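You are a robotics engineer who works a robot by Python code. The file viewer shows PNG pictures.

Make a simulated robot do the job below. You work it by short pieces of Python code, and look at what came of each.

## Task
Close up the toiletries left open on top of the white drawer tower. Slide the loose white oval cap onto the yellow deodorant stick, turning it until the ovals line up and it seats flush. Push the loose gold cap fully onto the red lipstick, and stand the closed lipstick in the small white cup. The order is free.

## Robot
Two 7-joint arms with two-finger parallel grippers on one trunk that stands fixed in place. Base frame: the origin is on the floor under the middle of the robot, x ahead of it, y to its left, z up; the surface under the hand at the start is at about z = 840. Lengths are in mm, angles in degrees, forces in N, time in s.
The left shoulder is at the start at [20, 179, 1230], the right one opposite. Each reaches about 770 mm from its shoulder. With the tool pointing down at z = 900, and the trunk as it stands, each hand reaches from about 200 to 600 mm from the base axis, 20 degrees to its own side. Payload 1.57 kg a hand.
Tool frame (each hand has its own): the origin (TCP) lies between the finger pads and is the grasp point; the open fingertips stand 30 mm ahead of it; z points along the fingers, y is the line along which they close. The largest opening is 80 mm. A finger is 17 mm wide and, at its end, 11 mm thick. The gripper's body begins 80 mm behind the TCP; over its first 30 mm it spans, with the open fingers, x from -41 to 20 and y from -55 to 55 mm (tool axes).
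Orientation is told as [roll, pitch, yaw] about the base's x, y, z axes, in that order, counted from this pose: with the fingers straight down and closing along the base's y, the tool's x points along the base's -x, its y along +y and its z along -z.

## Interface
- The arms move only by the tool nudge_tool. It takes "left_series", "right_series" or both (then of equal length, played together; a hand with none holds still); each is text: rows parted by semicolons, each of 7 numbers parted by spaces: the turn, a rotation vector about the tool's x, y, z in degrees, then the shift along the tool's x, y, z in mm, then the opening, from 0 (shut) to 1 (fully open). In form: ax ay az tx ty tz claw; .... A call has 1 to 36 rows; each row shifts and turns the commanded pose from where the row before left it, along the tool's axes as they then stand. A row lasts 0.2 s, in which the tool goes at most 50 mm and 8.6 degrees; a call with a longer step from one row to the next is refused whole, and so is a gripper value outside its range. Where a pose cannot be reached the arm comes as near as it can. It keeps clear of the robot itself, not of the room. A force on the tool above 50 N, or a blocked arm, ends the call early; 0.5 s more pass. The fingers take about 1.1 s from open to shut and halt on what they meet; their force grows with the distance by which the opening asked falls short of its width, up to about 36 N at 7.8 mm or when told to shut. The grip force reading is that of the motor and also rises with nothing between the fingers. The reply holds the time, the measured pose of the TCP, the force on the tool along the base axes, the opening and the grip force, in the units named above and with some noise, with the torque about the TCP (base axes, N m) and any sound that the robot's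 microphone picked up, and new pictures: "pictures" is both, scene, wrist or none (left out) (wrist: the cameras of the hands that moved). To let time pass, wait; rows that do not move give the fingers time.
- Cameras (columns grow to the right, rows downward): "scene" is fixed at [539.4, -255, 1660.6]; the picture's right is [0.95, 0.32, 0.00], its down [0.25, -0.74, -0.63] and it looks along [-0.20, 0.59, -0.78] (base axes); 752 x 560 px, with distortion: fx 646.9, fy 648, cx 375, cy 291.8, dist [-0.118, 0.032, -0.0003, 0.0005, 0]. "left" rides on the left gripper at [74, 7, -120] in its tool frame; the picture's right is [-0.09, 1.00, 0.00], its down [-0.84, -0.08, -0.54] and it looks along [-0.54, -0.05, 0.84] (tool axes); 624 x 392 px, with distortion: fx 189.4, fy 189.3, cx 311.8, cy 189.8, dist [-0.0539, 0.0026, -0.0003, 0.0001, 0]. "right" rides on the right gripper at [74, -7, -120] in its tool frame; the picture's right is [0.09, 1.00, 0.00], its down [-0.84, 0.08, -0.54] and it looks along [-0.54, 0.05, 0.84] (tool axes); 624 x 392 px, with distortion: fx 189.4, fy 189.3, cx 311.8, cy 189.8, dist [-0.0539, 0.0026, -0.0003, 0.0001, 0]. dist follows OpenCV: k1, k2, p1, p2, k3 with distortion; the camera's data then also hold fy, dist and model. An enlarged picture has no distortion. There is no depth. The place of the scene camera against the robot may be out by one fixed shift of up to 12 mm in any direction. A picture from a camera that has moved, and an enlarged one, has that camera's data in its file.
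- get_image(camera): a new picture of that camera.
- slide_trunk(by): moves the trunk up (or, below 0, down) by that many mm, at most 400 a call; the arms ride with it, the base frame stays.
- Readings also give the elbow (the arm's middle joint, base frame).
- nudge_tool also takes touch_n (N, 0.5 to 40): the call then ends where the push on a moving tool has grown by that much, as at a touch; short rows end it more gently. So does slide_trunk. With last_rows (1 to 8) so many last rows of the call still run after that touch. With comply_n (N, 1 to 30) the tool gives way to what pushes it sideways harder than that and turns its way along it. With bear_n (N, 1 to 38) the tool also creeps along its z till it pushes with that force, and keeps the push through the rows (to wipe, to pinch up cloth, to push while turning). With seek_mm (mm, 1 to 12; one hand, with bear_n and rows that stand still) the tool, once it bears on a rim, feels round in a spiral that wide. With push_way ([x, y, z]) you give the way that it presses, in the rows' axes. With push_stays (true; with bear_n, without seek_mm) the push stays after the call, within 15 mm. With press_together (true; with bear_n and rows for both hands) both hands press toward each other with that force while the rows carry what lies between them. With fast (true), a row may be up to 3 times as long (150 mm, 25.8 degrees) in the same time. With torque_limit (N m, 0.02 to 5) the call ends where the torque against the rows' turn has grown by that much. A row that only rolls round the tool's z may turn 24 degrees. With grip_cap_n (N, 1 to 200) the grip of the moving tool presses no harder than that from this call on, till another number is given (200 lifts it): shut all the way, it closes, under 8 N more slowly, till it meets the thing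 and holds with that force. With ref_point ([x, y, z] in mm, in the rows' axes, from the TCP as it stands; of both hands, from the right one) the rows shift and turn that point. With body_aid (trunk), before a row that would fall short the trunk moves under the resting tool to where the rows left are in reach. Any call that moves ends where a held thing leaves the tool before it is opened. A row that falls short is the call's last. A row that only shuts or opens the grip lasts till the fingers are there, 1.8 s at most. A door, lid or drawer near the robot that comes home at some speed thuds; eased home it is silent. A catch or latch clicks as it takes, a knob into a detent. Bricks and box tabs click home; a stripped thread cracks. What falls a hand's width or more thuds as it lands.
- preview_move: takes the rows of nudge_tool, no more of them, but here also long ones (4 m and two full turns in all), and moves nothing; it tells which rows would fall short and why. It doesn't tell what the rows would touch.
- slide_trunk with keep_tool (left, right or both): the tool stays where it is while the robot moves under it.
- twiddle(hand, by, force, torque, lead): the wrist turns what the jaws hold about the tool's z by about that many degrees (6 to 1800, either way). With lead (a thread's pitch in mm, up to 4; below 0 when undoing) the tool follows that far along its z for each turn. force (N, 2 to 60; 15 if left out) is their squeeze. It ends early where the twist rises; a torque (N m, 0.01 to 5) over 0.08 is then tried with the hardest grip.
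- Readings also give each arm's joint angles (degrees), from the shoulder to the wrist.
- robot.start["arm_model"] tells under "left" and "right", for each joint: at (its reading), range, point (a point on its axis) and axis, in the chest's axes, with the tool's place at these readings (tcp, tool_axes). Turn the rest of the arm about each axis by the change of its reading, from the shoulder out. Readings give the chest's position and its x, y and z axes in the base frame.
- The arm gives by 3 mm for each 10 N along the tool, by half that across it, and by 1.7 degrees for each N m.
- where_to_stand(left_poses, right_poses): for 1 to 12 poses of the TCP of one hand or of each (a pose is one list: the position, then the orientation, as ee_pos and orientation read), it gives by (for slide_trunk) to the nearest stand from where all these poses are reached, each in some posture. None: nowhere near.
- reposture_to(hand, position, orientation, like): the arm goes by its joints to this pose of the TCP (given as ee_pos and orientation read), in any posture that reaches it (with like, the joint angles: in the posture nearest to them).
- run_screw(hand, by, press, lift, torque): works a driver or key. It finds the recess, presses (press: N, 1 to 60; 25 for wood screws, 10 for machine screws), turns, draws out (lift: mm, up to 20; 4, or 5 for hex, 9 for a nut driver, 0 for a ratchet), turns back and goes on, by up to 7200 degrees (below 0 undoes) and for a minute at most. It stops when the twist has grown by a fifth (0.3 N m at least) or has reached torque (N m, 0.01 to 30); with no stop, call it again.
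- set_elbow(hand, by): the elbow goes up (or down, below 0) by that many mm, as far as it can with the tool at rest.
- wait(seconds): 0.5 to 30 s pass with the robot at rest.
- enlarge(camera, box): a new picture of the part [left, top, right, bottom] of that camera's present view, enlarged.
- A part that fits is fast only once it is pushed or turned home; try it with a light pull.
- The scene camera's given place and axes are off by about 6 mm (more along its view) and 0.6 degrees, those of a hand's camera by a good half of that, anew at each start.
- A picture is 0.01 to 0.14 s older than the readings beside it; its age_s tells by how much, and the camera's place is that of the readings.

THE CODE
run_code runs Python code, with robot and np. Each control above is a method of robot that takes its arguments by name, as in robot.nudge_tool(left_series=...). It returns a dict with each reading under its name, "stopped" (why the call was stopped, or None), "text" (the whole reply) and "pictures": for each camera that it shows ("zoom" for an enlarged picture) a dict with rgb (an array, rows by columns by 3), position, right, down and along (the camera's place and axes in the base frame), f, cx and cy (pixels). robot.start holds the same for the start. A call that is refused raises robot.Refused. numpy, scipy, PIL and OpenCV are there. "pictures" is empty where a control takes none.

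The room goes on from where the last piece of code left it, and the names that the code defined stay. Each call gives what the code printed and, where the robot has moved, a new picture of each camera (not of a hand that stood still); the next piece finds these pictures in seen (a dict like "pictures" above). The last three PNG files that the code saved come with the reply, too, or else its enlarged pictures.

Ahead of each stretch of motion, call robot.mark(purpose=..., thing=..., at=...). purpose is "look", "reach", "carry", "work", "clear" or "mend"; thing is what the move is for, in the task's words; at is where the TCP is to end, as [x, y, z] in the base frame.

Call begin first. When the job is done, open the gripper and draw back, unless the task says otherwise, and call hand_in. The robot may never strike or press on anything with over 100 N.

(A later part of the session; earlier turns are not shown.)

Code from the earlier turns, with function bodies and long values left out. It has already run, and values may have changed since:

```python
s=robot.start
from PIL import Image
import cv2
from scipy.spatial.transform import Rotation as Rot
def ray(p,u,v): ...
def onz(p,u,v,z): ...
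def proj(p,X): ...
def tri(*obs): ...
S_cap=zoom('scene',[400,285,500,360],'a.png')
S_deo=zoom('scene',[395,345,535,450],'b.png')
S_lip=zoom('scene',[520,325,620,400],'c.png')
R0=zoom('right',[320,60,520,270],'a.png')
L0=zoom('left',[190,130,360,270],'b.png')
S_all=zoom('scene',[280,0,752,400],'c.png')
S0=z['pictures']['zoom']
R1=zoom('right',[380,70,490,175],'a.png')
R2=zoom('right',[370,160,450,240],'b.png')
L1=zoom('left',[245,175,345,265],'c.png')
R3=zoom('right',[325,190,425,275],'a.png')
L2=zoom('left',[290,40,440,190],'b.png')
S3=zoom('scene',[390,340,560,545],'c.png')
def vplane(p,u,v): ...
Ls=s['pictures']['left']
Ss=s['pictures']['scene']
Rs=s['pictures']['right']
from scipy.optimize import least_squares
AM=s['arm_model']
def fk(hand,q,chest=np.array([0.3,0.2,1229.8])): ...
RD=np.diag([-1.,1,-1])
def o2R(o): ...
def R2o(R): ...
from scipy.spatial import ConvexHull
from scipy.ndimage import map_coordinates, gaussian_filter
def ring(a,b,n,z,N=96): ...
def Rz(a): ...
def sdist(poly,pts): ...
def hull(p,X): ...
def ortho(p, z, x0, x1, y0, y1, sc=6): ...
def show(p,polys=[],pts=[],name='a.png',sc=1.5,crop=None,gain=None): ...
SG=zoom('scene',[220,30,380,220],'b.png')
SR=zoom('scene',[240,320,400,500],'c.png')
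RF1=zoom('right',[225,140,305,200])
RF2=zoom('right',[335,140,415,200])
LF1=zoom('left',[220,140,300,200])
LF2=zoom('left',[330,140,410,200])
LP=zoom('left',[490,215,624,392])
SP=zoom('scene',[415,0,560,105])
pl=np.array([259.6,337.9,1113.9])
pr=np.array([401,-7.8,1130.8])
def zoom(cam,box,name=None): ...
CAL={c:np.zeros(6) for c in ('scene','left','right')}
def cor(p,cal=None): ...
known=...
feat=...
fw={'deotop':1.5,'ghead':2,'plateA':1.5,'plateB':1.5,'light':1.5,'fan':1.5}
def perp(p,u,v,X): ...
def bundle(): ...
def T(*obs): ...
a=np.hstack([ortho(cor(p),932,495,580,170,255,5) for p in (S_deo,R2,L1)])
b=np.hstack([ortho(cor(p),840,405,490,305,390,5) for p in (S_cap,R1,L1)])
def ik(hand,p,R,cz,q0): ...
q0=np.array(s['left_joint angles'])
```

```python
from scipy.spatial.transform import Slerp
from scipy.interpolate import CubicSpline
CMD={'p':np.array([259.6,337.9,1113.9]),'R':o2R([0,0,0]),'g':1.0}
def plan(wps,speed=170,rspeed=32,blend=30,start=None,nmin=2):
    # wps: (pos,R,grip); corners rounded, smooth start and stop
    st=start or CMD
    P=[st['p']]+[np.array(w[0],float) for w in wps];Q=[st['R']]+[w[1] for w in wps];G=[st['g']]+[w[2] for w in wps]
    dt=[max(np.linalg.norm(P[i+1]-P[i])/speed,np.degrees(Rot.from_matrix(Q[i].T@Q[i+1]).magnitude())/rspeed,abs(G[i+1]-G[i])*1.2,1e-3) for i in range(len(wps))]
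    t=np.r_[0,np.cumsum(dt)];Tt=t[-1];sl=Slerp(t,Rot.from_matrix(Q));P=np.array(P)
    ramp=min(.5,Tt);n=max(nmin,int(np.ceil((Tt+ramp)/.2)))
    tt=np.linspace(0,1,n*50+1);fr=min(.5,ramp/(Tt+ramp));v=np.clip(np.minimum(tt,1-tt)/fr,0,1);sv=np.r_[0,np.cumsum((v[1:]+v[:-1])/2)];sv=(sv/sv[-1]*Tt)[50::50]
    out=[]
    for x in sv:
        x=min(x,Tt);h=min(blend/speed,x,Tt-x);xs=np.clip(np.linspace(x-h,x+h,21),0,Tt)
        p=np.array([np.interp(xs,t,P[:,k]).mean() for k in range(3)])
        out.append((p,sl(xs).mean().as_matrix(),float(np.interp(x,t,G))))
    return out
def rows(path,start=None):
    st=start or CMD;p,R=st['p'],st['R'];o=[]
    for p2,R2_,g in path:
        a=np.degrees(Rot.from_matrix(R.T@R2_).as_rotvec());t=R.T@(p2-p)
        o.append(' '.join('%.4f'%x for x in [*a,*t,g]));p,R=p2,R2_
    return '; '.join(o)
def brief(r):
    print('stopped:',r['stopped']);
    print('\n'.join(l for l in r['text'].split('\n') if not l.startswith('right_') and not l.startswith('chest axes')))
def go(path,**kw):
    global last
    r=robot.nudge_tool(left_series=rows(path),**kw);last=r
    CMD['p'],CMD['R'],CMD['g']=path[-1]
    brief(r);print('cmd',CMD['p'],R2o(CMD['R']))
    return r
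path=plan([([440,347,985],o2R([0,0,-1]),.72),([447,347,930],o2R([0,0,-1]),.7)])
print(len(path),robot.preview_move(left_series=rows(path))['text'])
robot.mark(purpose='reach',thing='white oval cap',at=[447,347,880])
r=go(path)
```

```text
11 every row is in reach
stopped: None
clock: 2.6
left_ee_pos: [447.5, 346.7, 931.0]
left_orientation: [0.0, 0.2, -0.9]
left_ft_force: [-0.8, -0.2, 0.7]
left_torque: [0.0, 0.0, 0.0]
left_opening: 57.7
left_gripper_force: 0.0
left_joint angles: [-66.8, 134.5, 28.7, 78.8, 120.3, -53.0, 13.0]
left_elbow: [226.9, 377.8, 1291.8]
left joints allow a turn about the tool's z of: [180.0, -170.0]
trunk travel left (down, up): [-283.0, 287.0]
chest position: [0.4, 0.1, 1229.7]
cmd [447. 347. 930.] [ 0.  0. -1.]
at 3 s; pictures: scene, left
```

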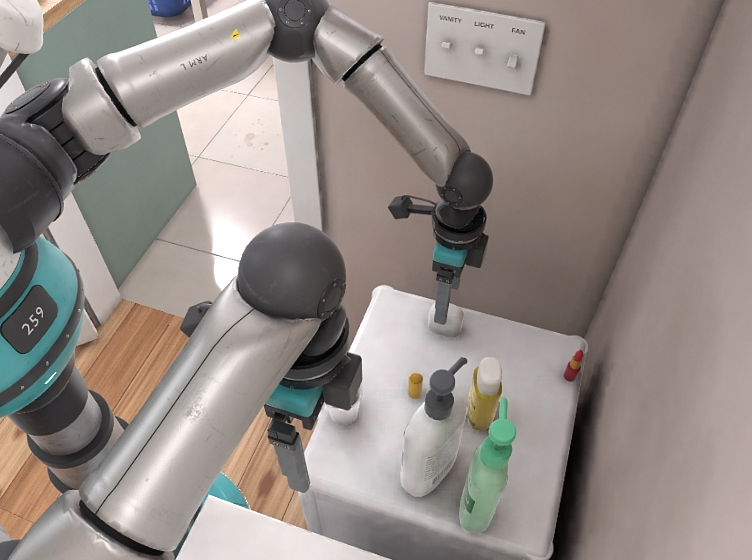

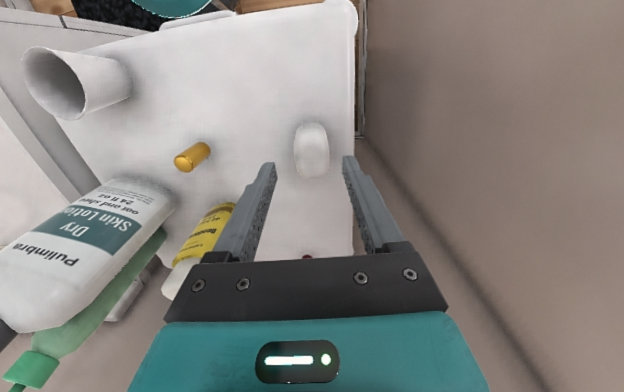

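```python
A_cap=zoom('left',[255,112,375,188],'a.png')
A_gold=zoom('left',[142,125,246,190])
A_cup=zoom('left',[10,35,150,130])
Image.fromarray(np.vstack([A_gold['rgb'],A_cup['rgb']])).save('b.png')
A_s=zoom('scene',[390,255,510,345],'c.png')
def meas(n=6):
    rs=[robot.get_image(camera='left') for i in range(n)]
    return rs
g=robot.get_image(camera='left');print(g.keys(),g['text'])
for p in (A_cap,A_gold,A_cup,g['pictures']['left'],seen['left']): print(p['position'],p['right']*100,p['along']*100)
```

```text
dict_keys(['stopped', 'text', 'taken', 'pictures']) taken
[ 374.   355.  1050.8] [10.98 99.39 -0.11] [ 53.58  -6.01 -84.22]
[ 374.   355.  1050.8] [10.98 99.39 -0.11] [ 53.58  -6.01 -84.22]
[ 374.   355.  1050.8] [10.98 99.39 -0.11] [ 53.58  -6.01 -84.22]
[ 374.   355.  1050.8] [10.98 99.39 -0.11] [ 53.58  -6.01 -84.22]
[ 374.   355.  1050.8] [10.98 99.39 -0.11] [ 53.58  -6.01 -84.22]
at 3 s; pictures: a.png, b.png, c.png
```

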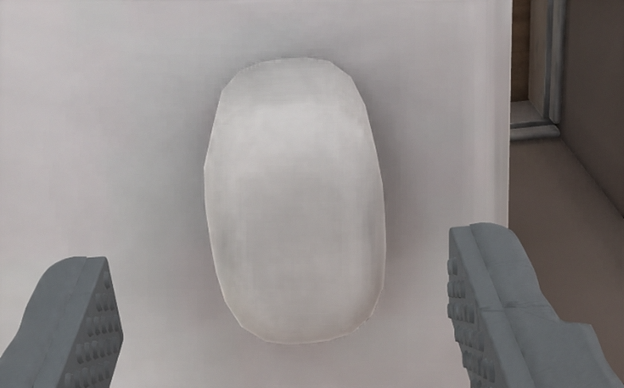

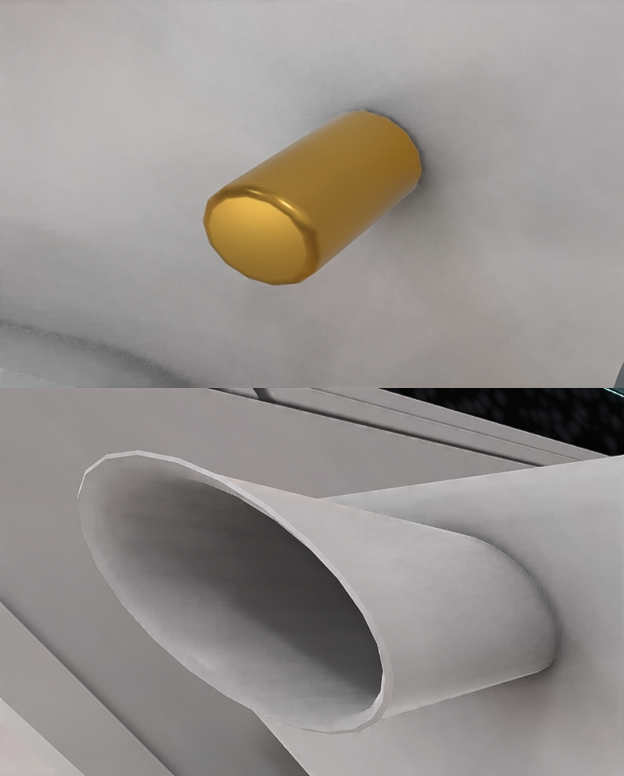

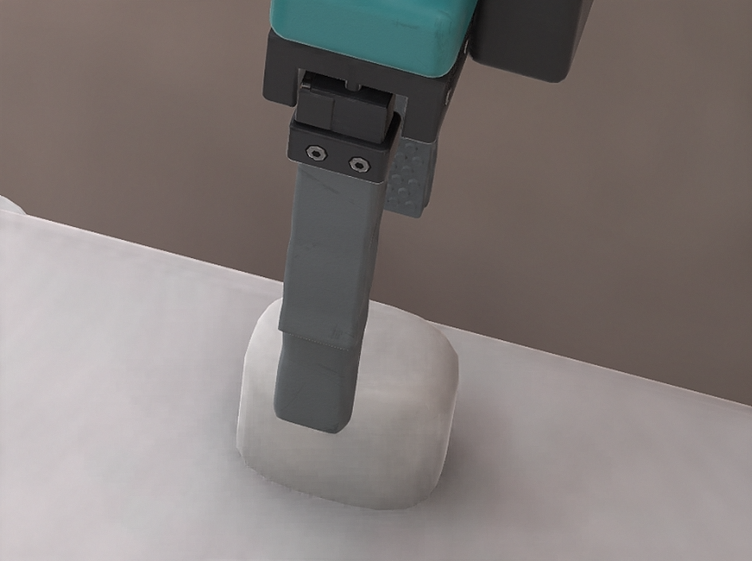

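```python
def pose(r,h='left'): return np.array(r[h+'_ee_pos']),o2R(r[h+'_orientation']),r[h+'_opening']
pA,RA,gA=pose(last)
feat['gold'].append((A_gold,257,239))
known+= [(A_s,308,426,pA+RA@[0,-gA/2-10,29.5],1)]
screws=[(SG,(352,356),(374,360),pl,RD,80),(SR,(241,381),(276,393),pr,RD,80),(A_s,(316,152.5),(359.5,164),pA,RA,gA)]
SCR=np.array([4.5,14,-65.])
def bundle():
    global SCR
    names=list(feat);X0=[tri(*[(cor(p),u,v) for p,u,v in feat[n]])[0] for n in names]
    def res(x):
        cal={c:x[6*i:6*i+6] for i,c in enumerate(('scene','left','right'))};r=[]
        r+=list(cal['scene']/[7,7,8,.4,.4,.4])+list(cal['left']/[2,2,2.5,.25,.25,.25])+list(cal['right']/[2,2,2.5,.25,.25,.25])
        for p,u,v,X,sg in known: r+=list(perp(cor(p,cal),u,v,X)/sg)
        for i,n in enumerate(names):
            for p,u,v in feat[n]: r+=list(perp(cor(p,cal),u,v,x[18+3*i:21+3*i])/fw.get(n,.5))
        sc=x[-3:]
        for p,a,b,P,R,g in screws:
            r+=list(perp(cor(p,cal),*a,P+R@[sc[0],-g/2-sc[1],sc[2]])/.4)+list(perp(cor(p,cal),*b,P+R@[-sc[0],-g/2-sc[1],sc[2]])/.4)
        return np.array(r)
    o=least_squares(res,np.concatenate([CAL['scene'],CAL['left'],CAL['right']]+X0+[SCR]))
    for i,c in enumerate(('scene','left','right')): CAL[c]=o.x[6*i:6*i+6]
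    SCR=o.x[-3:];print(CAL,o.cost,SCR,o.fun[-6*len(screws):]*.4)
    for n in names: print(n,tri(*[(cor(p),u,v) for p,u,v in feat[n]]))
bundle()
def capmodel(a,b,n,h,rr,rv):
    X=[ring(a,b,n,0)]
    for t in np.linspace(0,np.pi/2,6): X.append(ring(a*(1-rr*(1-np.cos(t))),b*(1-rr*(1-np.cos(t))),n,h-rv+rv*np.sin(t)))
    return np.vstack(X)
capobs=[(A_cap,[(262,61),(285,58),(308,57),(330,61),(350,77),(366,107),(377,150),(383,185),(386,240),(384,285),(370,319),(352,333),(325,341),(297,344),(268,342),(241,326),(223,295),(212,250),(206,210),(204,170),(212,130),(222,91),(238,71)]),
(S_cap,[(209,305),(218,203),(234,160),(255,135),(283,125),(311,124),(350,131),(400,146),(440,161),(465,184),(476,205),(473,255),(462,315),(452,355),(440,372),(416,385),(385,387),(345,382),(300,373),(262,358),(232,343),(216,328)]),
(R1,[(361,325),(372,298),(388,272),(405,261),(423,260),(447,270),(470,281),(476,295),(472,312),(458,333),(441,350),(423,355),(400,354),(380,342)]),
(L1,[(395,58),(400,44),(410,38),(425,36),(440,37),(450,45),(457,65),(461,100),(459,125),(450,139),(432,143),(412,142),(402,130),(397,100)])]
def res(x):
    X=capmodel(*x[4:])@Rz(x[3]).T+x[:3];r=[]
    for p,pts in capobs:
        q=cor(p);r+=list(sdist(hull(q,X),pts)*np.linalg.norm(x[:3]-q['position'])/q['f'])
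    return np.array(r)
o=least_squares(res,[447,347,840,-1,27,16,2.8,38,.2,6],diff_step=None,x_scale=[1,1,1,1,1,1,.2,1,.05,1]);print(o.x,np.std(o.fun));CAP=o.x
X=capmodel(*CAP[4:])@Rz(CAP[3]).T+CAP[:3]
show(A_cap,[hull(cor(A_cap),X)],capobs[0][1],'a.png',2.5,crop=[150,30,450,370]);show(S_cap,[hull(cor(S_cap),X)],capobs[1][1],'b.png',2.5,crop=[180,100,520,420]);
```

```text
{'scene': array([ 3.14, -4.94,  8.29,  0.03, -0.22, -0.06]), 'left': array([ 0.16, -0.24, -0.07, -0.19,  0.35,  0.06]), 'right': array([-3.38, -1.66, -0.66, -0.1 ,  0.12,  0.14])} 13.751269667489657 [  4.75  16.74 -73.43] [-0.1   0.07  0.14 -0.06 -0.15 -0.13  0.07 -0.1  -0.06  0.09  0.01 -0.02
  0.24  0.11  0.05  0.18  0.06  0.02]
gold (array([438.14, 219.8 , 882.03]), [0.17, 0.44, 0.15, 0.52, 0.2])
tip (array([649.33, 321.86, 906.19]), [0.03, 0.08, 0.08])
deotop (array([535.17, 213.92, 959.62]), [1.66, 1.98, 0.67])
plateA (array([ 329.25,  594.84, 1110.38]), [1.06, 1.06])
plateB (array([ 491.44,  593.43, 1111.59]), [0.86, 0.86])
light (array([ 410.09,  594.78, 1207.26]), [0.75, 0.75])
fan (array([ 458.49,  593.3 , 1207.63]), [0.99, 0.99])
ghead (array([ 563.  ,   75.14, 1070.21]), [0.45, 0.45])
[448.16 348.46 842.21   0.04  26.16  17.83   3.02  44.15   0.64  16.14] 0.6816766345856211
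at 3 s; pictures: a.png, b.png
```

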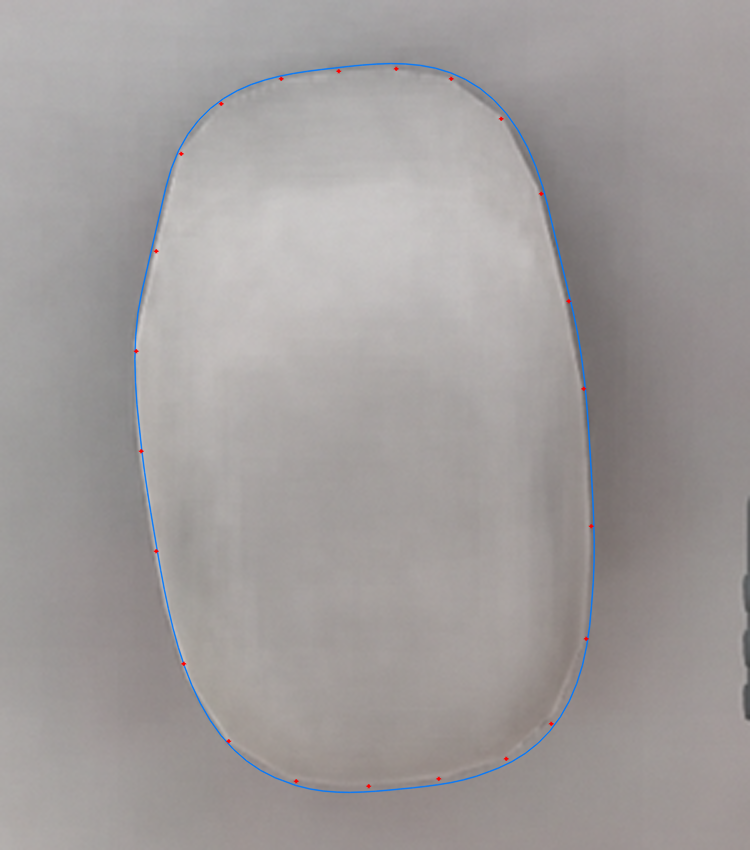

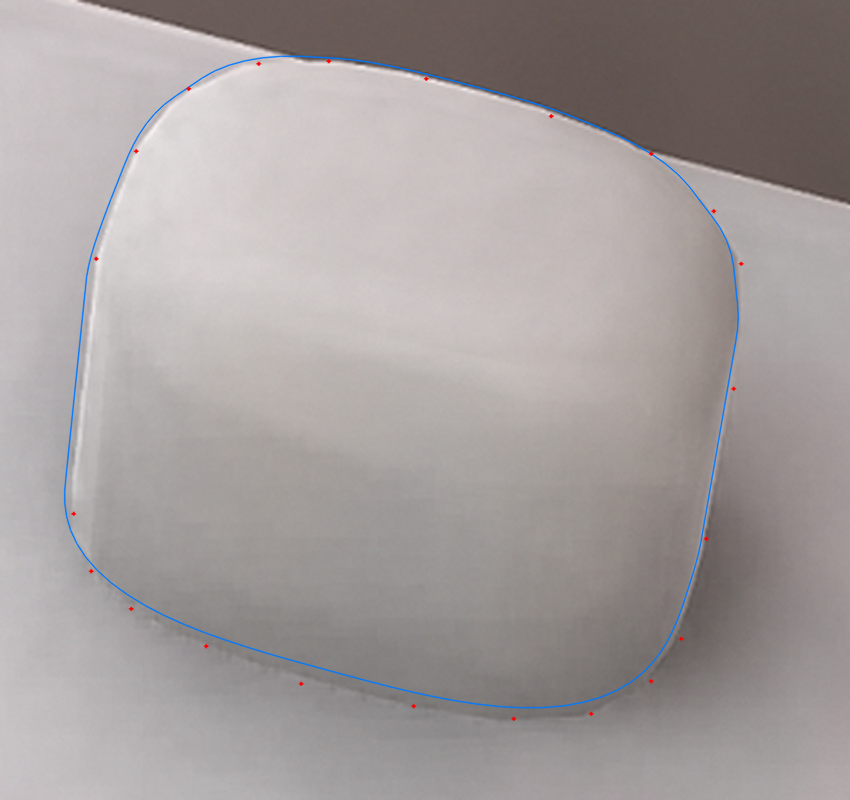

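```python
def chroma(p,kind):
    im=p['rgb'].astype(float)+4;r,g,b=im[...,0],im[...,1],im[...,2]
    return gaussian_filter((r-b)/(r+b),.7)
def blob(p,seed,thr=.2,step=8,box=None):
    m=(chroma(p,'')>thr).astype(np.uint8)
    if box:
        k=np.zeros_like(m);k[box[1]:box[3],box[0]:box[2]]=1;m*=k
    n,l=cv2.connectedComponents(m);m=(l==l[seed[1],seed[0]]).astype(np.uint8)
    c=max(cv2.findContours(m,cv2.RETR_EXTERNAL,cv2.CHAIN_APPROX_NONE)[0],key=len)[:,0].astype(float)
    # refine along normals on the colour gradient
    cs=np.stack([gaussian_filter(c[:,k],3,mode='wrap') for k in range(2)],1);t=np.roll(cs,-2,0)-np.roll(cs,2,0);t/=np.linalg.norm(t,axis=1)[:,None]+1e-9;nn=np.stack([-t[:,1],t[:,0]],1)
    return snap(p,cs[::step],nn[::step],4)
def snap(p,pts,nn,w):
    im=gaussian_filter(p['rgb'].astype(float),(.8,.8,0));ss=np.arange(-w,w+.01,.25);out=[]
    for a,n in zip(pts,nn):
        xy=a+ss[:,None]*n;v=np.stack([map_coordinates(im[...,k],[xy[:,1],xy[:,0]],order=1,mode='nearest') for k in range(3)],1)
        g=gaussian_filter(np.linalg.norm(np.gradient(v,axis=0),axis=1),2);out.append(xy[g.argmax()])
    return np.array(out)
def cyl(prof,N=48): return np.vstack([ring(r,r,2,z,N) for r,z in prof])
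goldobs=[(A_gold,blob(A_gold,(330,180),step=20)),(S_deo,blob(S_deo,(110,230),step=14)),(R1,blob(R1,(225,275),step=10)),(L1,blob(L1,(200,90),step=10))]
lipS=blob(S_lip,(375,370),step=10);lipR=blob(R2,(355,275),step=6)
lipbase=[(S_lip,np.array([q for q in lipS if q[1]>276+(q[0]-365)*.3])),(R2,np.array([q for q in lipR if (q[0]-372)*.55+(q[1]-296)*.83<-3]))]
def sil(p,X,pts,cal=None):
    q=cor(p,cal);return sdist(hull(q,X),pts)*((X.mean(0)-q['position'])@q['along'])/q['f']
names=list(feat)
def calres(x):
    cal={c:x[6*i:6*i+6] for i,c in enumerate(('scene','left','right'))};r=[]
    r+=list(cal['scene']/[7,7,8,.4,.4,.4])+list(cal['left']/[2,2,2.5,.25,.25,.25])+list(cal['right']/[2,2,2.5,.25,.25,.25])
    for p,u,v,X,sg in known: r+=list(perp(cor(p,cal),u,v,X)/sg)
    for n in feat:
        ob=[(cor(p,cal),u,v) for p,u,v in feat[n]];X=tri(*ob)[0]
        for q,u,v in ob: r+=list(perp(q,u,v,X)/fw.get(n,.5))
    sc=x[18:21]
    for p,a,b,P,R,g in screws:
        r+=list(perp(cor(p,cal),*a,P+R@[sc[0],-g/2-sc[1],sc[2]])/.4)+list(perp(cor(p,cal),*b,P+R@[-sc[0],-g/2-sc[1],sc[2]])/.4)
    return cal,r
def res(x,parts=False):
    cal,r=calres(x);zt=x[21];c=x[22:31];g=x[31:35];l=x[35:39];pp=[]
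    X=capmodel(*c[3:])@Rz(c[2]).T+[c[0],c[1],zt]
    for p,pts in capobs: pp.append(sil(p,X,pts,cal))
    X=cyl([(g[2],0),(g[2],g[3]-1.5),(g[2]-.5,g[3]-.5),(g[2]-1.5,g[3])])+[g[0],g[1],zt]
    for p,pts in goldobs: pp.append(sil(p,X,pts,cal))
    X=cyl([(l[2],0),(l[2],l[3]-.5)])+[l[0],l[1],zt]
    for p,pts in lipbase: pp.append(sil(p,X,pts,cal))
    if parts: return pp
    return np.concatenate([r]+[a/.7 for a in pp])
x0=np.r_[CAL['scene'],CAL['left'],CAL['right'],SCR,840,448,348,0,26,17,3,42,.3,10,438,220,9.5,42,649,322,10,30]
o=least_squares(res,x0,max_nfev=40);x=o.x;print(x[:21],'\nzt',x[21],'\ncap',x[22:31],'\ngold',x[31:35],'\nlip',x[35:39],o.cost);print([round(float(np.sqrt((a**2).mean())),2) for a in res(x,True)])
XB=x.copy()
for i,c in enumerate(('scene','left','right')): CAL[c]=x[6*i:6*i+6]
for n in feat: print(n,T(*feat[n]))
c=x[22:31];X=capmodel(*c[3:])@Rz(c[2]).T+[c[0],c[1],x[21]]
show(A_cap,[hull(cor(A_cap),X)],capobs[0][1],'a.png',2,crop=[150,30,450,370]);show(S_cap,[hull(cor(S_cap),X)],capobs[1][1],'b.png',2,crop=[180,100,520,420]);
show(S_lip,[],lipS,'c.png',3,crop=[300,170,500,430]);
```

```text
[  3.46  -3.88   9.73   0.08  -0.24  -0.05   0.6    0.53  -0.54   0.03
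   0.25  -0.15  -2.7   -1.96  -1.49  -0.2   -0.09   0.1    4.75  16.38
 -72.29] 
zt 840.6357592115855 
cap [448.43 348.39   0.19  26.05  17.84   2.99  44.16   0.61  14.7 ] 
gold [438.54 218.86   9.55  41.8 ] 
lip [648.65 319.99   9.65  27.08] 41.57152936871947
[0.16, 0.29, 0.46, 0.42, 0.24, 0.32, 0.48, 0.23, 0.18, 0.5]
gold (array([438.29, 219.25, 881.93]), [0.53, 0.2, 0.64, 0.78, 0.4])
tip (array([648.76, 320.06, 907.37]), [0.36, 0.18, 0.21])
deotop (array([535.3 , 213.83, 959.2 ]), [1.65, 1.9, 0.49])
plateA (array([ 329.04,  595.65, 1109.35]), [0.85, 0.85])
plateB (array([ 491.28,  594.4 , 1110.18]), [0.81, 0.81])
light (array([ 409.94,  595.46, 1206.22]), [0.56, 0.56])
fan (array([ 458.34,  594.12, 1206.43]), [0.84, 0.84])
ghead (array([ 562.8 ,   74.71, 1070.8 ]), [0.29, 0.29])
at 3 s; pictures: a.png, b.png, c.png
```

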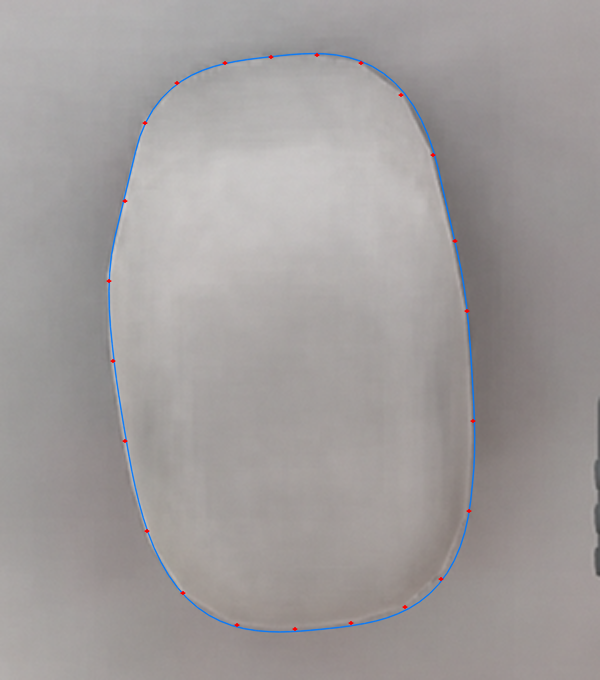

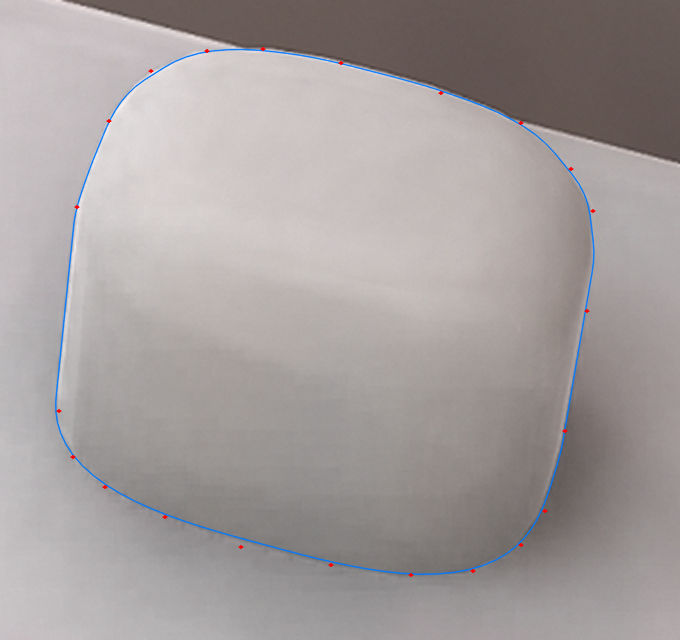

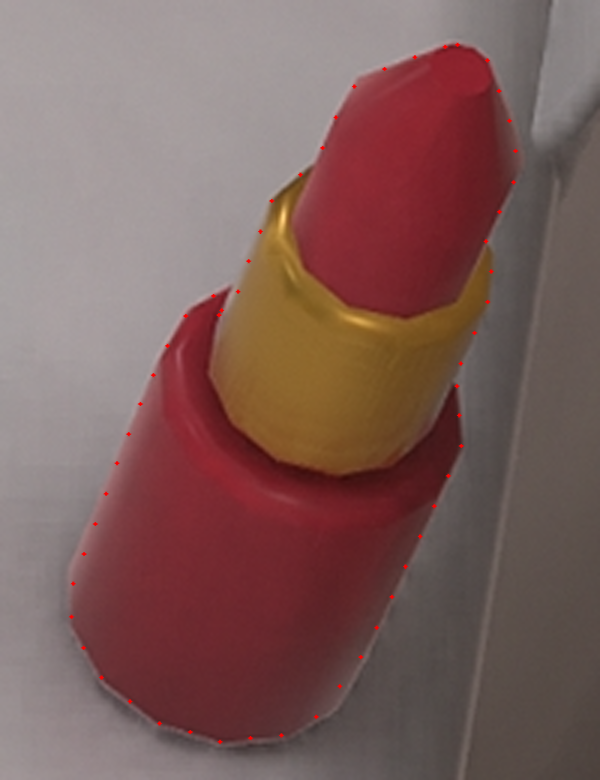

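```python
D_s=zoom('scene',[425,348,550,441]);D_r=zoom('right',[355,160,459,225])
def grid(p,crop,sc,name,step=20):
    im=show(p,name=None,sc=sc,crop=crop).copy()
    for u in range((crop[0]//step+1)*step,crop[2],step):
        x=int((u-crop[0]+.5)*sc);cv2.line(im,(x,0),(x,8),(0,0,255),1);cv2.putText(im,str(u),(x-12,20),0,.4,(0,0,255),1)
        for v in range((crop[1]//step+1)*step,crop[3],step): cv2.circle(im,(x,int((v-crop[1]+.5)*sc)),1,(0,0,255),-1)
    for v in range((crop[1]//step+1)*step,crop[3],step):
        y=int((v-crop[1]+.5)*sc);cv2.putText(im,str(v),(2,y+4),0,.4,(0,0,255),1)
    if name: Image.fromarray(im).save(name)
    return im
yS=blob(D_s,(350,380),.25,6);yR=blob(D_r,(300,140),.25,6);yL=blob(L1,(235,270),.25,6)
show(D_s,[],yS,'a.png',2,crop=[230,40,500,530]);show(D_r,[],yR,'b.png',3,crop=[200,50,460,330]);show(L1,[],yL,'c.png',3.5,crop=[130,160,290,380]);
```

```text
at 3 s; pictures: a.png, b.png, c.png
```

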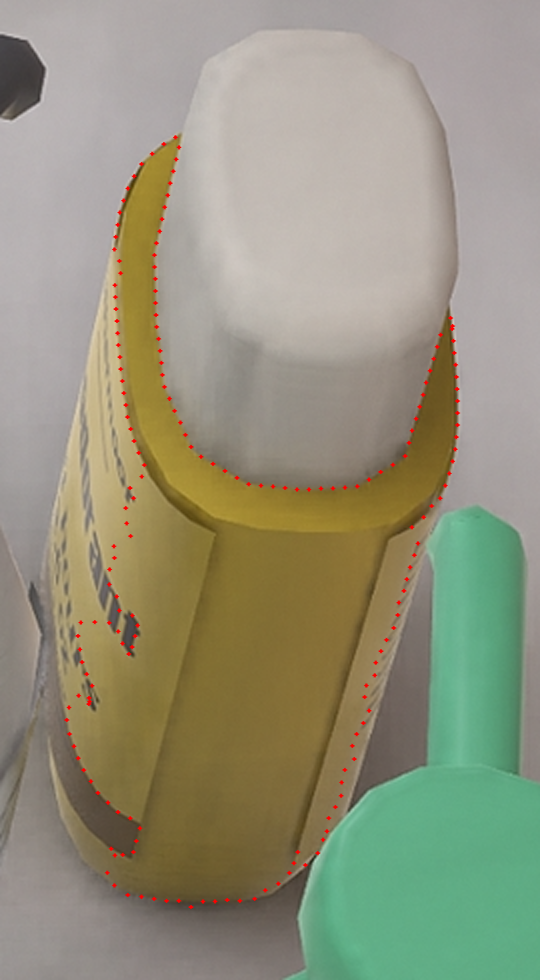

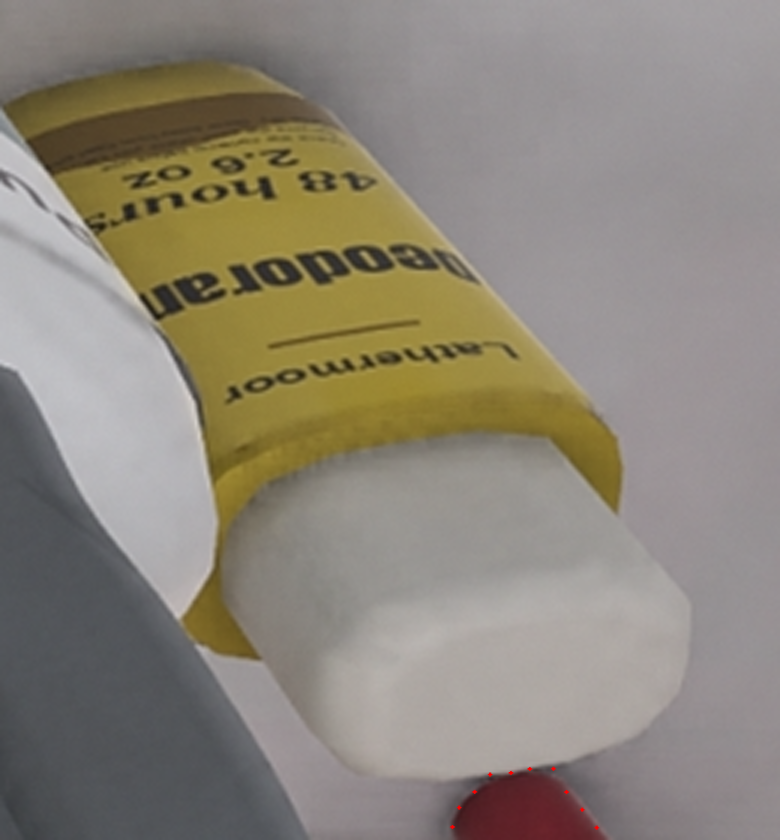

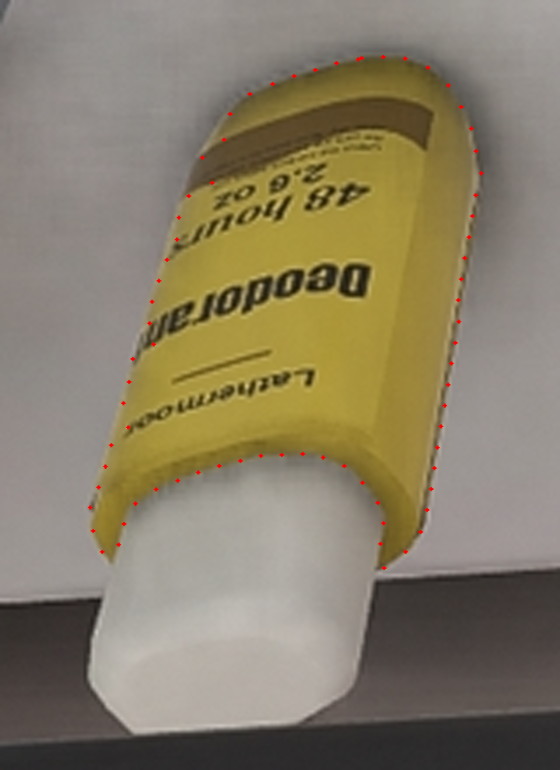

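```python
def un(pts,sc,o): return (np.array(pts,float)+.5)/sc-.5+np.array(o)
bodyobs=[(D_s,un([(176,137),(155,151),(135,176),(122,200),(115,237),(100,305),(83,385),(64,480),(49,580),(46,700),(52,775),(64,825),(82,865),(110,888),(150,902),(191,906),(230,902),(266,896),(290,878),(365,750),(390,668),(415,580),(448,478),(456,450),(458,400),(455,350),(451,318)],2,(230,40))),
(D_r,un([(10,102),(70,80),(140,66),(200,62),(255,68),(300,95),(370,163),(450,243),(540,342),(600,415),(619,440),(623,475),(619,510),(255,659),(222,655),(195,642)],3,(200,50))),
(L1,un([(232,113),(251,93),(293,76),(337,61),(384,57),(425,67),(458,96),(475,131),(481,172),(469,257),(455,341),(440,426),(427,509),(417,544),(385,567),(102,551),(91,520),(104,467),(133,362),(168,256),(189,196),(215,135)],3.5,(130,160)))]
neckobs=[(D_s,un([(179,147),(168,195),(156,243),(155,292),(160,350),(164,387),(176,423),(192,454),(212,469),(248,484),(296,489),(345,488),(381,476),(408,456),(418,408),(435,360),(450,305),(458,268),(456,215),(449,150),(435,110),(416,68),(390,50),(360,34),(315,30),(258,30),(230,45),(204,64),(190,105)],2,(230,40))),
(D_r,un([(224,545),(238,512),(275,477),(340,455),(420,438),(490,433),(548,438),(600,492),(650,552),(689,603),(690,640),(683,688),(655,725),(620,744),(565,763),(440,779),(370,778),(328,765),(295,715),(262,660),(226,600)],3,(200,50))),
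(L1,un([(121,524),(135,503),(174,478),(217,463),(260,455),(303,454),(344,462),(375,488),(384,521),(378,570),(368,630),(358,680),(335,702),(105,702),(89,675),(92,640),(104,595)],3.5,(130,160)))]
ZT=840.4
def deomodel(d):
    x,y,yaw,a,b,n,hb,an,bn,hn0,hn1,hn2,k=d
    B=np.vstack([ring(a*.93,b*.93,n,0),ring(a,b,n,3),ring(a,b,n,hb)])@Rz(yaw).T+[x,y,ZT]
    N=np.vstack([ring(an,bn,n,hn0),ring(an,bn,n,hn1),ring(an*k,bn*k,n,hn2)])@Rz(yaw).T+[x,y,ZT]
    return B,N
def res(d,parts=False):
    B,N=deomodel(d);pp=[sil(p,B,q) for p,q in bodyobs]+[sil(p,N,q) for p,q in neckobs]
    return pp if parts else np.concatenate(pp)
o=least_squares(res,[535,213,-74,26,18,3,88,22,14,90,112,120,.8]);DEO=o.x;print(DEO,[round(float(np.sqrt((a**2).mean())),2) for a in res(DEO,True)])
B,N=deomodel(DEO)
show(D_s,[hull(cor(D_s),B),hull(cor(D_s),N)],[],'a.png',2,crop=[230,40,500,530]);
for i in range(3):
    def r1(v):
        B,N=deomodel(np.r_[v,DEO[3:]]);return np.r_[sil(bodyobs[i][0],B,bodyobs[i][1]),sil(neckobs[i][0],N,neckobs[i][1])]
    print(least_squares(r1,DEO[:3]).x)
Rg=o2R([0,0,0]);Rd=o2R([0,0,DEO[2]])
path=plan([([448.3,348.4,905],Rg,.7),([448.3,348.4,878],Rg,.7)])
st={'p':path[-1][0],'R':Rg,'g':.7}
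p2=plan([([448,348,930],Rg,.7),([490,300,1022],o2R([0,0,-42]),.7),([DEO[0],DEO[1],1022],Rd,.7),([DEO[0],DEO[1],1008],Rd,.7)],start=st)
print(len(p2),robot.preview_move(left_series=rows(path+p2))['text'])
```

```text
[535.34 214.24 -72.58  25.62  17.8    3.08  91.    20.47  14.05  90.36
 117.45 120.39   0.91] [0.51, 0.47, 0.59, 0.26, 0.32, 0.32]
[535.27 214.2  -72.14]
[535.56 214.48 -73.32]
[535.42 214.19 -73.37]
16 left hand would fall short: row 3, 4, 17, 18, 19 (row 3: joint 1, 2 at its end (1 is at the shoulder); short by 16.0 mm and 0.0 degrees; another posture of the arm reaches the last pose; with body_aid the robot looks for a place from which the rows are in reach)
at 3 s; pictures: scene, a.png
```

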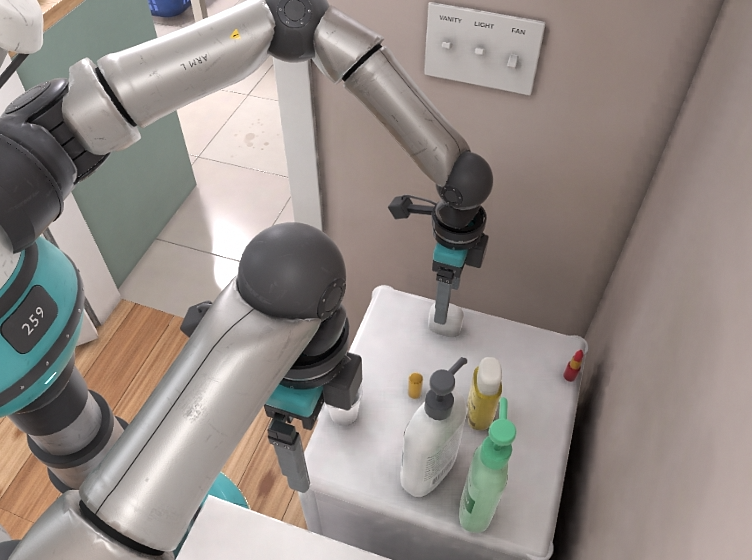

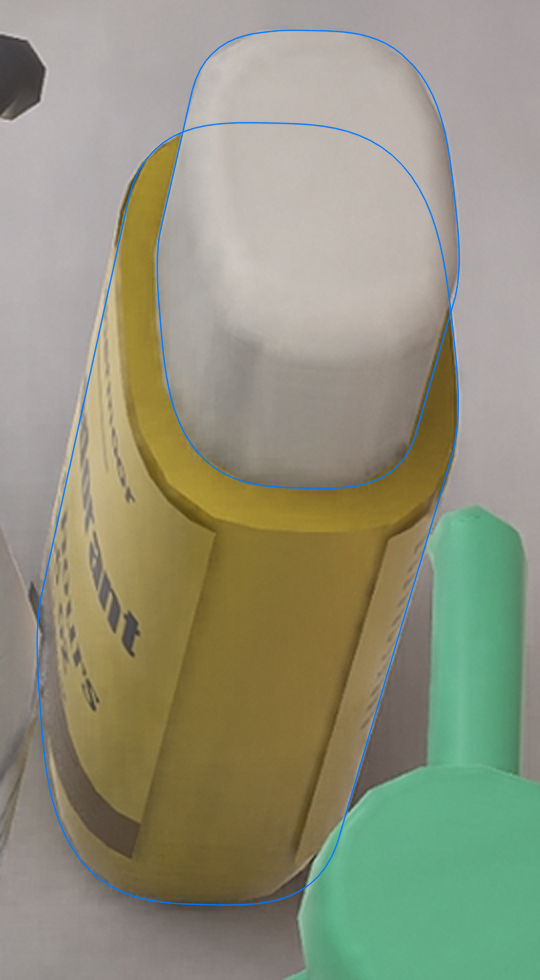

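```python
def ike(p,R,cz,q0,ez):
    rg=np.array(AM['left']['range']);ch=np.array([.3,.2,cz])
    def res(q):
        P,Q,pts=fk('left',q,ch);return np.concatenate([P-p,np.degrees(Rot.from_matrix(Q@R.T).as_rotvec())*3,[(pts[3][2]-ez)*.3],(q-q0)*.001])
    o=least_squares(res,np.clip(q0,rg[:,0]+.1,rg[:,1]-.1),bounds=(rg[:,0],rg[:,1]))
    return o.x,round(float(np.linalg.norm(o.fun[:6])),2),fk('left',o.x,ch)[2][3]
q=np.array(last['left_joint angles'])
for ez in range(1285,1040,-15):
    q,e,el=ike(pA,RA,1230,q,ez);print(ez,q,e,el)
qq=np.array([70,30,-50,50,60,-60,0.])
for cz in (1230,1180,1130,1080,1030):
  for pitch in (-40,-45,-50,-55,-60):
    R=o2R([0,pitch,10]);out=[]
    for zz in (900,950):
        p=np.array([648.7,320,zz])-R[:,2]*22
        q,e,el=ik('left',p,R,cz,qq);out.append((round(q[3]),e))
    print(cz,pitch,out,q)
```

```text
1285 [-66.   134.85  27.54  79.42 120.97 -52.28  13.  ] 0.58 [ 226.64  376.7  1294.3 ]
1270 [-66.   134.28  28.08  79.83 120.11 -52.36  13.44] 1.47 [ 224.95  378.64 1293.69]
1255 [-66.   133.73  28.59  80.23 119.29 -52.44  13.86] 2.35 [ 223.3   380.51 1293.08]
1240 [-66.   133.2   29.08  80.63 118.51 -52.51  14.25] 3.22 [ 221.68  382.33 1292.48]
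1225 [-66.   132.68  29.54  81.01 117.76 -52.58  14.63] 4.09 [ 220.07  384.09 1291.89]
1210 [-66.   132.17  29.99  81.39 117.03 -52.63  14.99] 4.96 [ 218.49  385.8  1291.31]
1195 [-66.   131.67  30.41  81.77 116.34 -52.69  15.33] 5.82 [ 216.92  387.46 1290.72]
1180 [-66.   131.18  30.83  82.14 115.67 -52.74  15.65] 6.67 [ 215.36  389.09 1290.14]
1165 [-66.   130.7   31.22  82.5  115.01 -52.78  15.97] 7.53 [ 213.82  390.68 1289.57]
1150 [-66.   130.22  31.61  82.86 114.38 -52.82  16.27] 8.39 [ 212.29  392.23 1288.99]
1135 [-66.   129.76  31.98  83.22 113.77 -52.86  16.56] 9.24 [ 210.76  393.75 1288.42]
1120 [-66.   129.29  32.34  83.57 113.17 -52.89  16.83] 10.1 [ 209.24  395.25 1287.85]
1105 [-66.   128.84  32.68  83.92 112.59 -52.92  17.1 ] 10.95 [ 207.73  396.71 1287.28]
1090 [-66.   128.38  33.02  84.27 112.02 -52.94  17.36] 11.81 [ 206.23  398.15 1286.7 ]
1075 [-66.   127.94  33.35  84.61 111.47 -52.96  17.61] 12.67 [ 204.72  399.57 1286.13]
1060 [-66.   127.5   33.67  84.95 110.92 -52.98  17.86] 13.53 [ 203.22  400.96 1285.56]
1045 [-66.   127.06  33.98  85.29 110.39 -52.99  18.09] 14.38 [ 201.73  402.32 1284.99]
1230 -40 [(58, 0.0), (64, 0.0)] [ 58.3   38.18 -49.77  63.81  40.87 -59.3   29.88]
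1230 -45 [(63, 0.0), (69, 0.0)] [ 53.53  39.49 -46.77  68.92  34.98 -55.89  33.46]
1230 -50 [(66, 0.0), (73, 0.0)] [ 48.37  39.73 -42.71  72.81  28.3  -52.47  36.25]
1230 -55 [(68, 0.0), (76, 0.0)] [ 42.79  38.69 -37.31  75.6   21.03 -48.96  37.82]
1230 -60 [(70, 0.0), (77, 0.0)] [ 36.93  35.99 -30.29  77.37  13.5  -45.09  37.51]
1180 -40 [(64, 0.0), (67, 0.0)] [ 63.    39.85 -49.58  67.27  43.22 -65.67  29.58]
1180 -45 [(69, 0.0), (73, 0.0)] [ 58.38  41.52 -47.04  72.76  38.11 -62.22  33.04]
1180 -50 [(73, 0.0), (77, 0.0)] [ 53.4   42.3  -43.7   77.1   32.21 -58.76  35.93]
1180 -55 [(76, 0.0), (80, 0.0)] [ 47.98  42.02 -39.32  80.42  25.61 -55.28  37.99]
1180 -60 [(77, 0.0), (83, 0.0)] [ 42.13  40.36 -33.58  82.79  18.5  -51.66  38.72]
1130 -40 [(67, 0.0), (68, 0.0)] [ 68.53  40.42 -49.48  68.46  45.53 -71.49  28.56]
1130 -45 [(73, 0.0), (74, 0.0)] [ 64.06  42.47 -47.25  74.44  41.15 -68.06  31.94]
1130 -50 [(77, 0.0), (79, 0.0)] [ 59.29  43.76 -44.47  79.31  36.   -64.56  34.89]
1130 -55 [(80, 0.0), (83, 0.0)] [ 54.11  44.18 -40.89  83.2   30.1  -61.04  37.27]
1130 -60 [(83, 0.0), (86, 0.0)] [ 48.46  43.49 -36.25  86.16  23.56 -57.49  38.76]
1080 -40 [(68, 0.0), (67, 0.0)] [ 74.77  39.94 -49.53  67.48  47.57 -76.77  26.91]
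1080 -45 [(74, 0.0), (74, 0.0)] [ 70.41  42.35 -47.49  74.07  43.86 -73.44  30.26]
1080 -50 [(79, 0.0), (80, 0.0)] [ 65.83  44.11 -45.08  79.54  39.43 -69.96  33.23]
1080 -55 [(83, 0.0), (84, 0.0)] [ 60.92  45.14 -42.12  84.03  34.26 -66.4   35.79]
1080 -60 [(86, 0.0), (88, 0.0)] [ 55.57  45.28 -38.37  87.63  28.4  -62.81  37.77]
1030 -40 [(67, 0.0), (64, 0.0)] [ 81.66  38.41 -49.84  64.23  49.16 -81.4   24.61]
1030 -45 [(74, 0.0), (72, 0.0)] [ 77.36  41.22 -47.88  71.63  46.09 -78.29  28.02]
1030 -50 [(80, 0.0), (78, 0.0)] [ 72.93  43.39 -45.69  77.81  42.33 -74.91  31.03]
1030 -55 [(84, 0.0), (83, 0.0)] [ 68.24  44.94 -43.13  82.97  37.89 -71.38  33.69]
1030 -60 [(88, 0.0), (87, 0.0)] [ 63.21  45.78 -40.04  87.22  32.76 -67.76  35.95]
at 3 s; pictures: none, as the robot has not moved
```

```python
def margin(p,R,cz,q0):
    rg=np.array(AM['left']['range']);ch=np.array([.3,.2,cz]);best=None
    for m in (0,3,6,10,15,20):
        lo,hi=rg[:,0]+m,rg[:,1]-m;lo[1]=90
        def res(q):
            P,Q,_=fk('left',q,ch);return np.concatenate([P-p,np.degrees(Rot.from_matrix(Q@R.T).as_rotvec())*3,(q-q0)*.001])
        o=least_squares(res,np.clip(q0,lo+.1,hi-.1),bounds=(lo,hi),max_nfev=40)
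        if np.linalg.norm(o.fun[:6])>.3: break
        best=(m,np.round(o.x).astype(int).tolist());q0=o.x
    return best
qA=np.array(last['left_joint angles'])
for cz in (1130,1080,1030,980):
    print('cz',cz)
    for tl in (0,20,30,40):
        R=o2R([0,-tl,-73]);print('  deo',tl,[margin(np.array([535.4,214.2,zz])-R[:,2]*18,R,cz,qA) for zz in (950,995)])
    for tl,yw in ((45,0),(45,-15)):
        R=o2R([0,-tl,yw]);print('  lip',tl,yw,[margin(np.array([648.7,320,zz])-R[:,2]*22,R,cz,qA) for zz in (900,950)])
    R=o2R([0,-45,-30]);print('  gold/cup',[margin(np.array(p)-R[:,2]*22,R,cz,q0) for p in ([438.5,219,872],[352,156,903])])
```

```text
cz 1130
  deo 0 [None, None]
  deo 20 [(0, [-62, 146, 40, 64, 146, -64, -67]), (3, [-61, 144, 48, 61, 139, -72, -62])]
  deo 30 [(3, [-61, 143, 33, 65, 161, -59, -78]), (6, [-59, 141, 41, 63, 153, -66, -72])]
  deo 40 [(0, [-66, 137, 41, 65, 164, -59, -84]), (3, [-62, 136, 44, 64, 160, -64, -79])]
  lip 45 0 [(0, [-65, 147, 21, 71, 104, -9, 38]), (3, [-59, 144, 25, 72, 108, -17, 30])]
  lip 45 -15 [None, (3, [-63, 141, 27, 64, 157, -21, -31])]
  gold/cup [None, None]
cz 1080
  deo 0 [None, None]
  deo 20 [(3, [-61, 144, 49, 61, 139, -73, -62]), (3, [-61, 144, 59, 56, 133, -82, -60])]
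  deo 30 [(6, [-59, 141, 42, 63, 153, -67, -71]), (6, [-58, 141, 48, 59, 149, -74, -68])]
  deo 40 [(3, [-61, 136, 43, 64, 161, -64, -79]), (6, [-58, 137, 47, 61, 158, -70, -74])]
  lip 45 0 [(3, [-59, 144, 25, 72, 108, -17, 30]), (6, [-56, 141, 31, 72, 109, -26, 26])]
  lip 45 -15 [(3, [-63, 141, 27, 64, 157, -21, -31]), (6, [-58, 139, 33, 64, 144, -29, -22])]
  gold/cup [None, None]
cz 1030
  deo 0 [None, None]
  deo 20 [(3, [-62, 144, 60, 56, 132, -83, -59]), (0, [-61, 147, 66, 48, 130, -91, -59])]
  deo 30 [(6, [-58, 141, 49, 59, 148, -75, -67]), (3, [-55, 144, 50, 52, 150, -82, -67])]
  deo 40 [(6, [-58, 137, 47, 60, 158, -71, -74]), (6, [-55, 139, 48, 55, 158, -77, -72])]
  lip 45 0 [(6, [-56, 141, 31, 72, 109, -26, 26]), (10, [-56, 137, 45, 70, 103, -38, 23])]
  lip 45 -15 [(6, [-58, 139, 33, 64, 144, -29, -22]), (6, [-57, 137, 41, 61, 134, -38, -16])]
  gold/cup [(15, [-23, 109, 15, 127, 82, -29, 24]), None]
cz 980
  deo 0 [None, None]
  deo 20 [(0, [-62, 147, 70, 47, 127, -93, -59]), None]
  deo 30 [(3, [-55, 144, 52, 51, 148, -83, -66]), (0, [-58, 147, 66, 40, 139, -94, -64])]
  deo 40 [(6, [-55, 139, 49, 54, 158, -78, -71]), (6, [-58, 141, 63, 46, 149, -88, -66])]
  lip 45 0 [(10, [-56, 137, 45, 70, 103, -38, 23]), (10, [-55, 137, 54, 65, 103, -48, 19])]
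  lip 45 -15 [(6, [-57, 137, 41, 61, 134, -38, -16]), (6, [-56, 137, 51, 56, 128, -48, -14])]
  gold/cup [(15, [-34, 101, 42, 126, 89, -47, 17]), None]
at 3 s; pictures: none, as the robot has not moved
```

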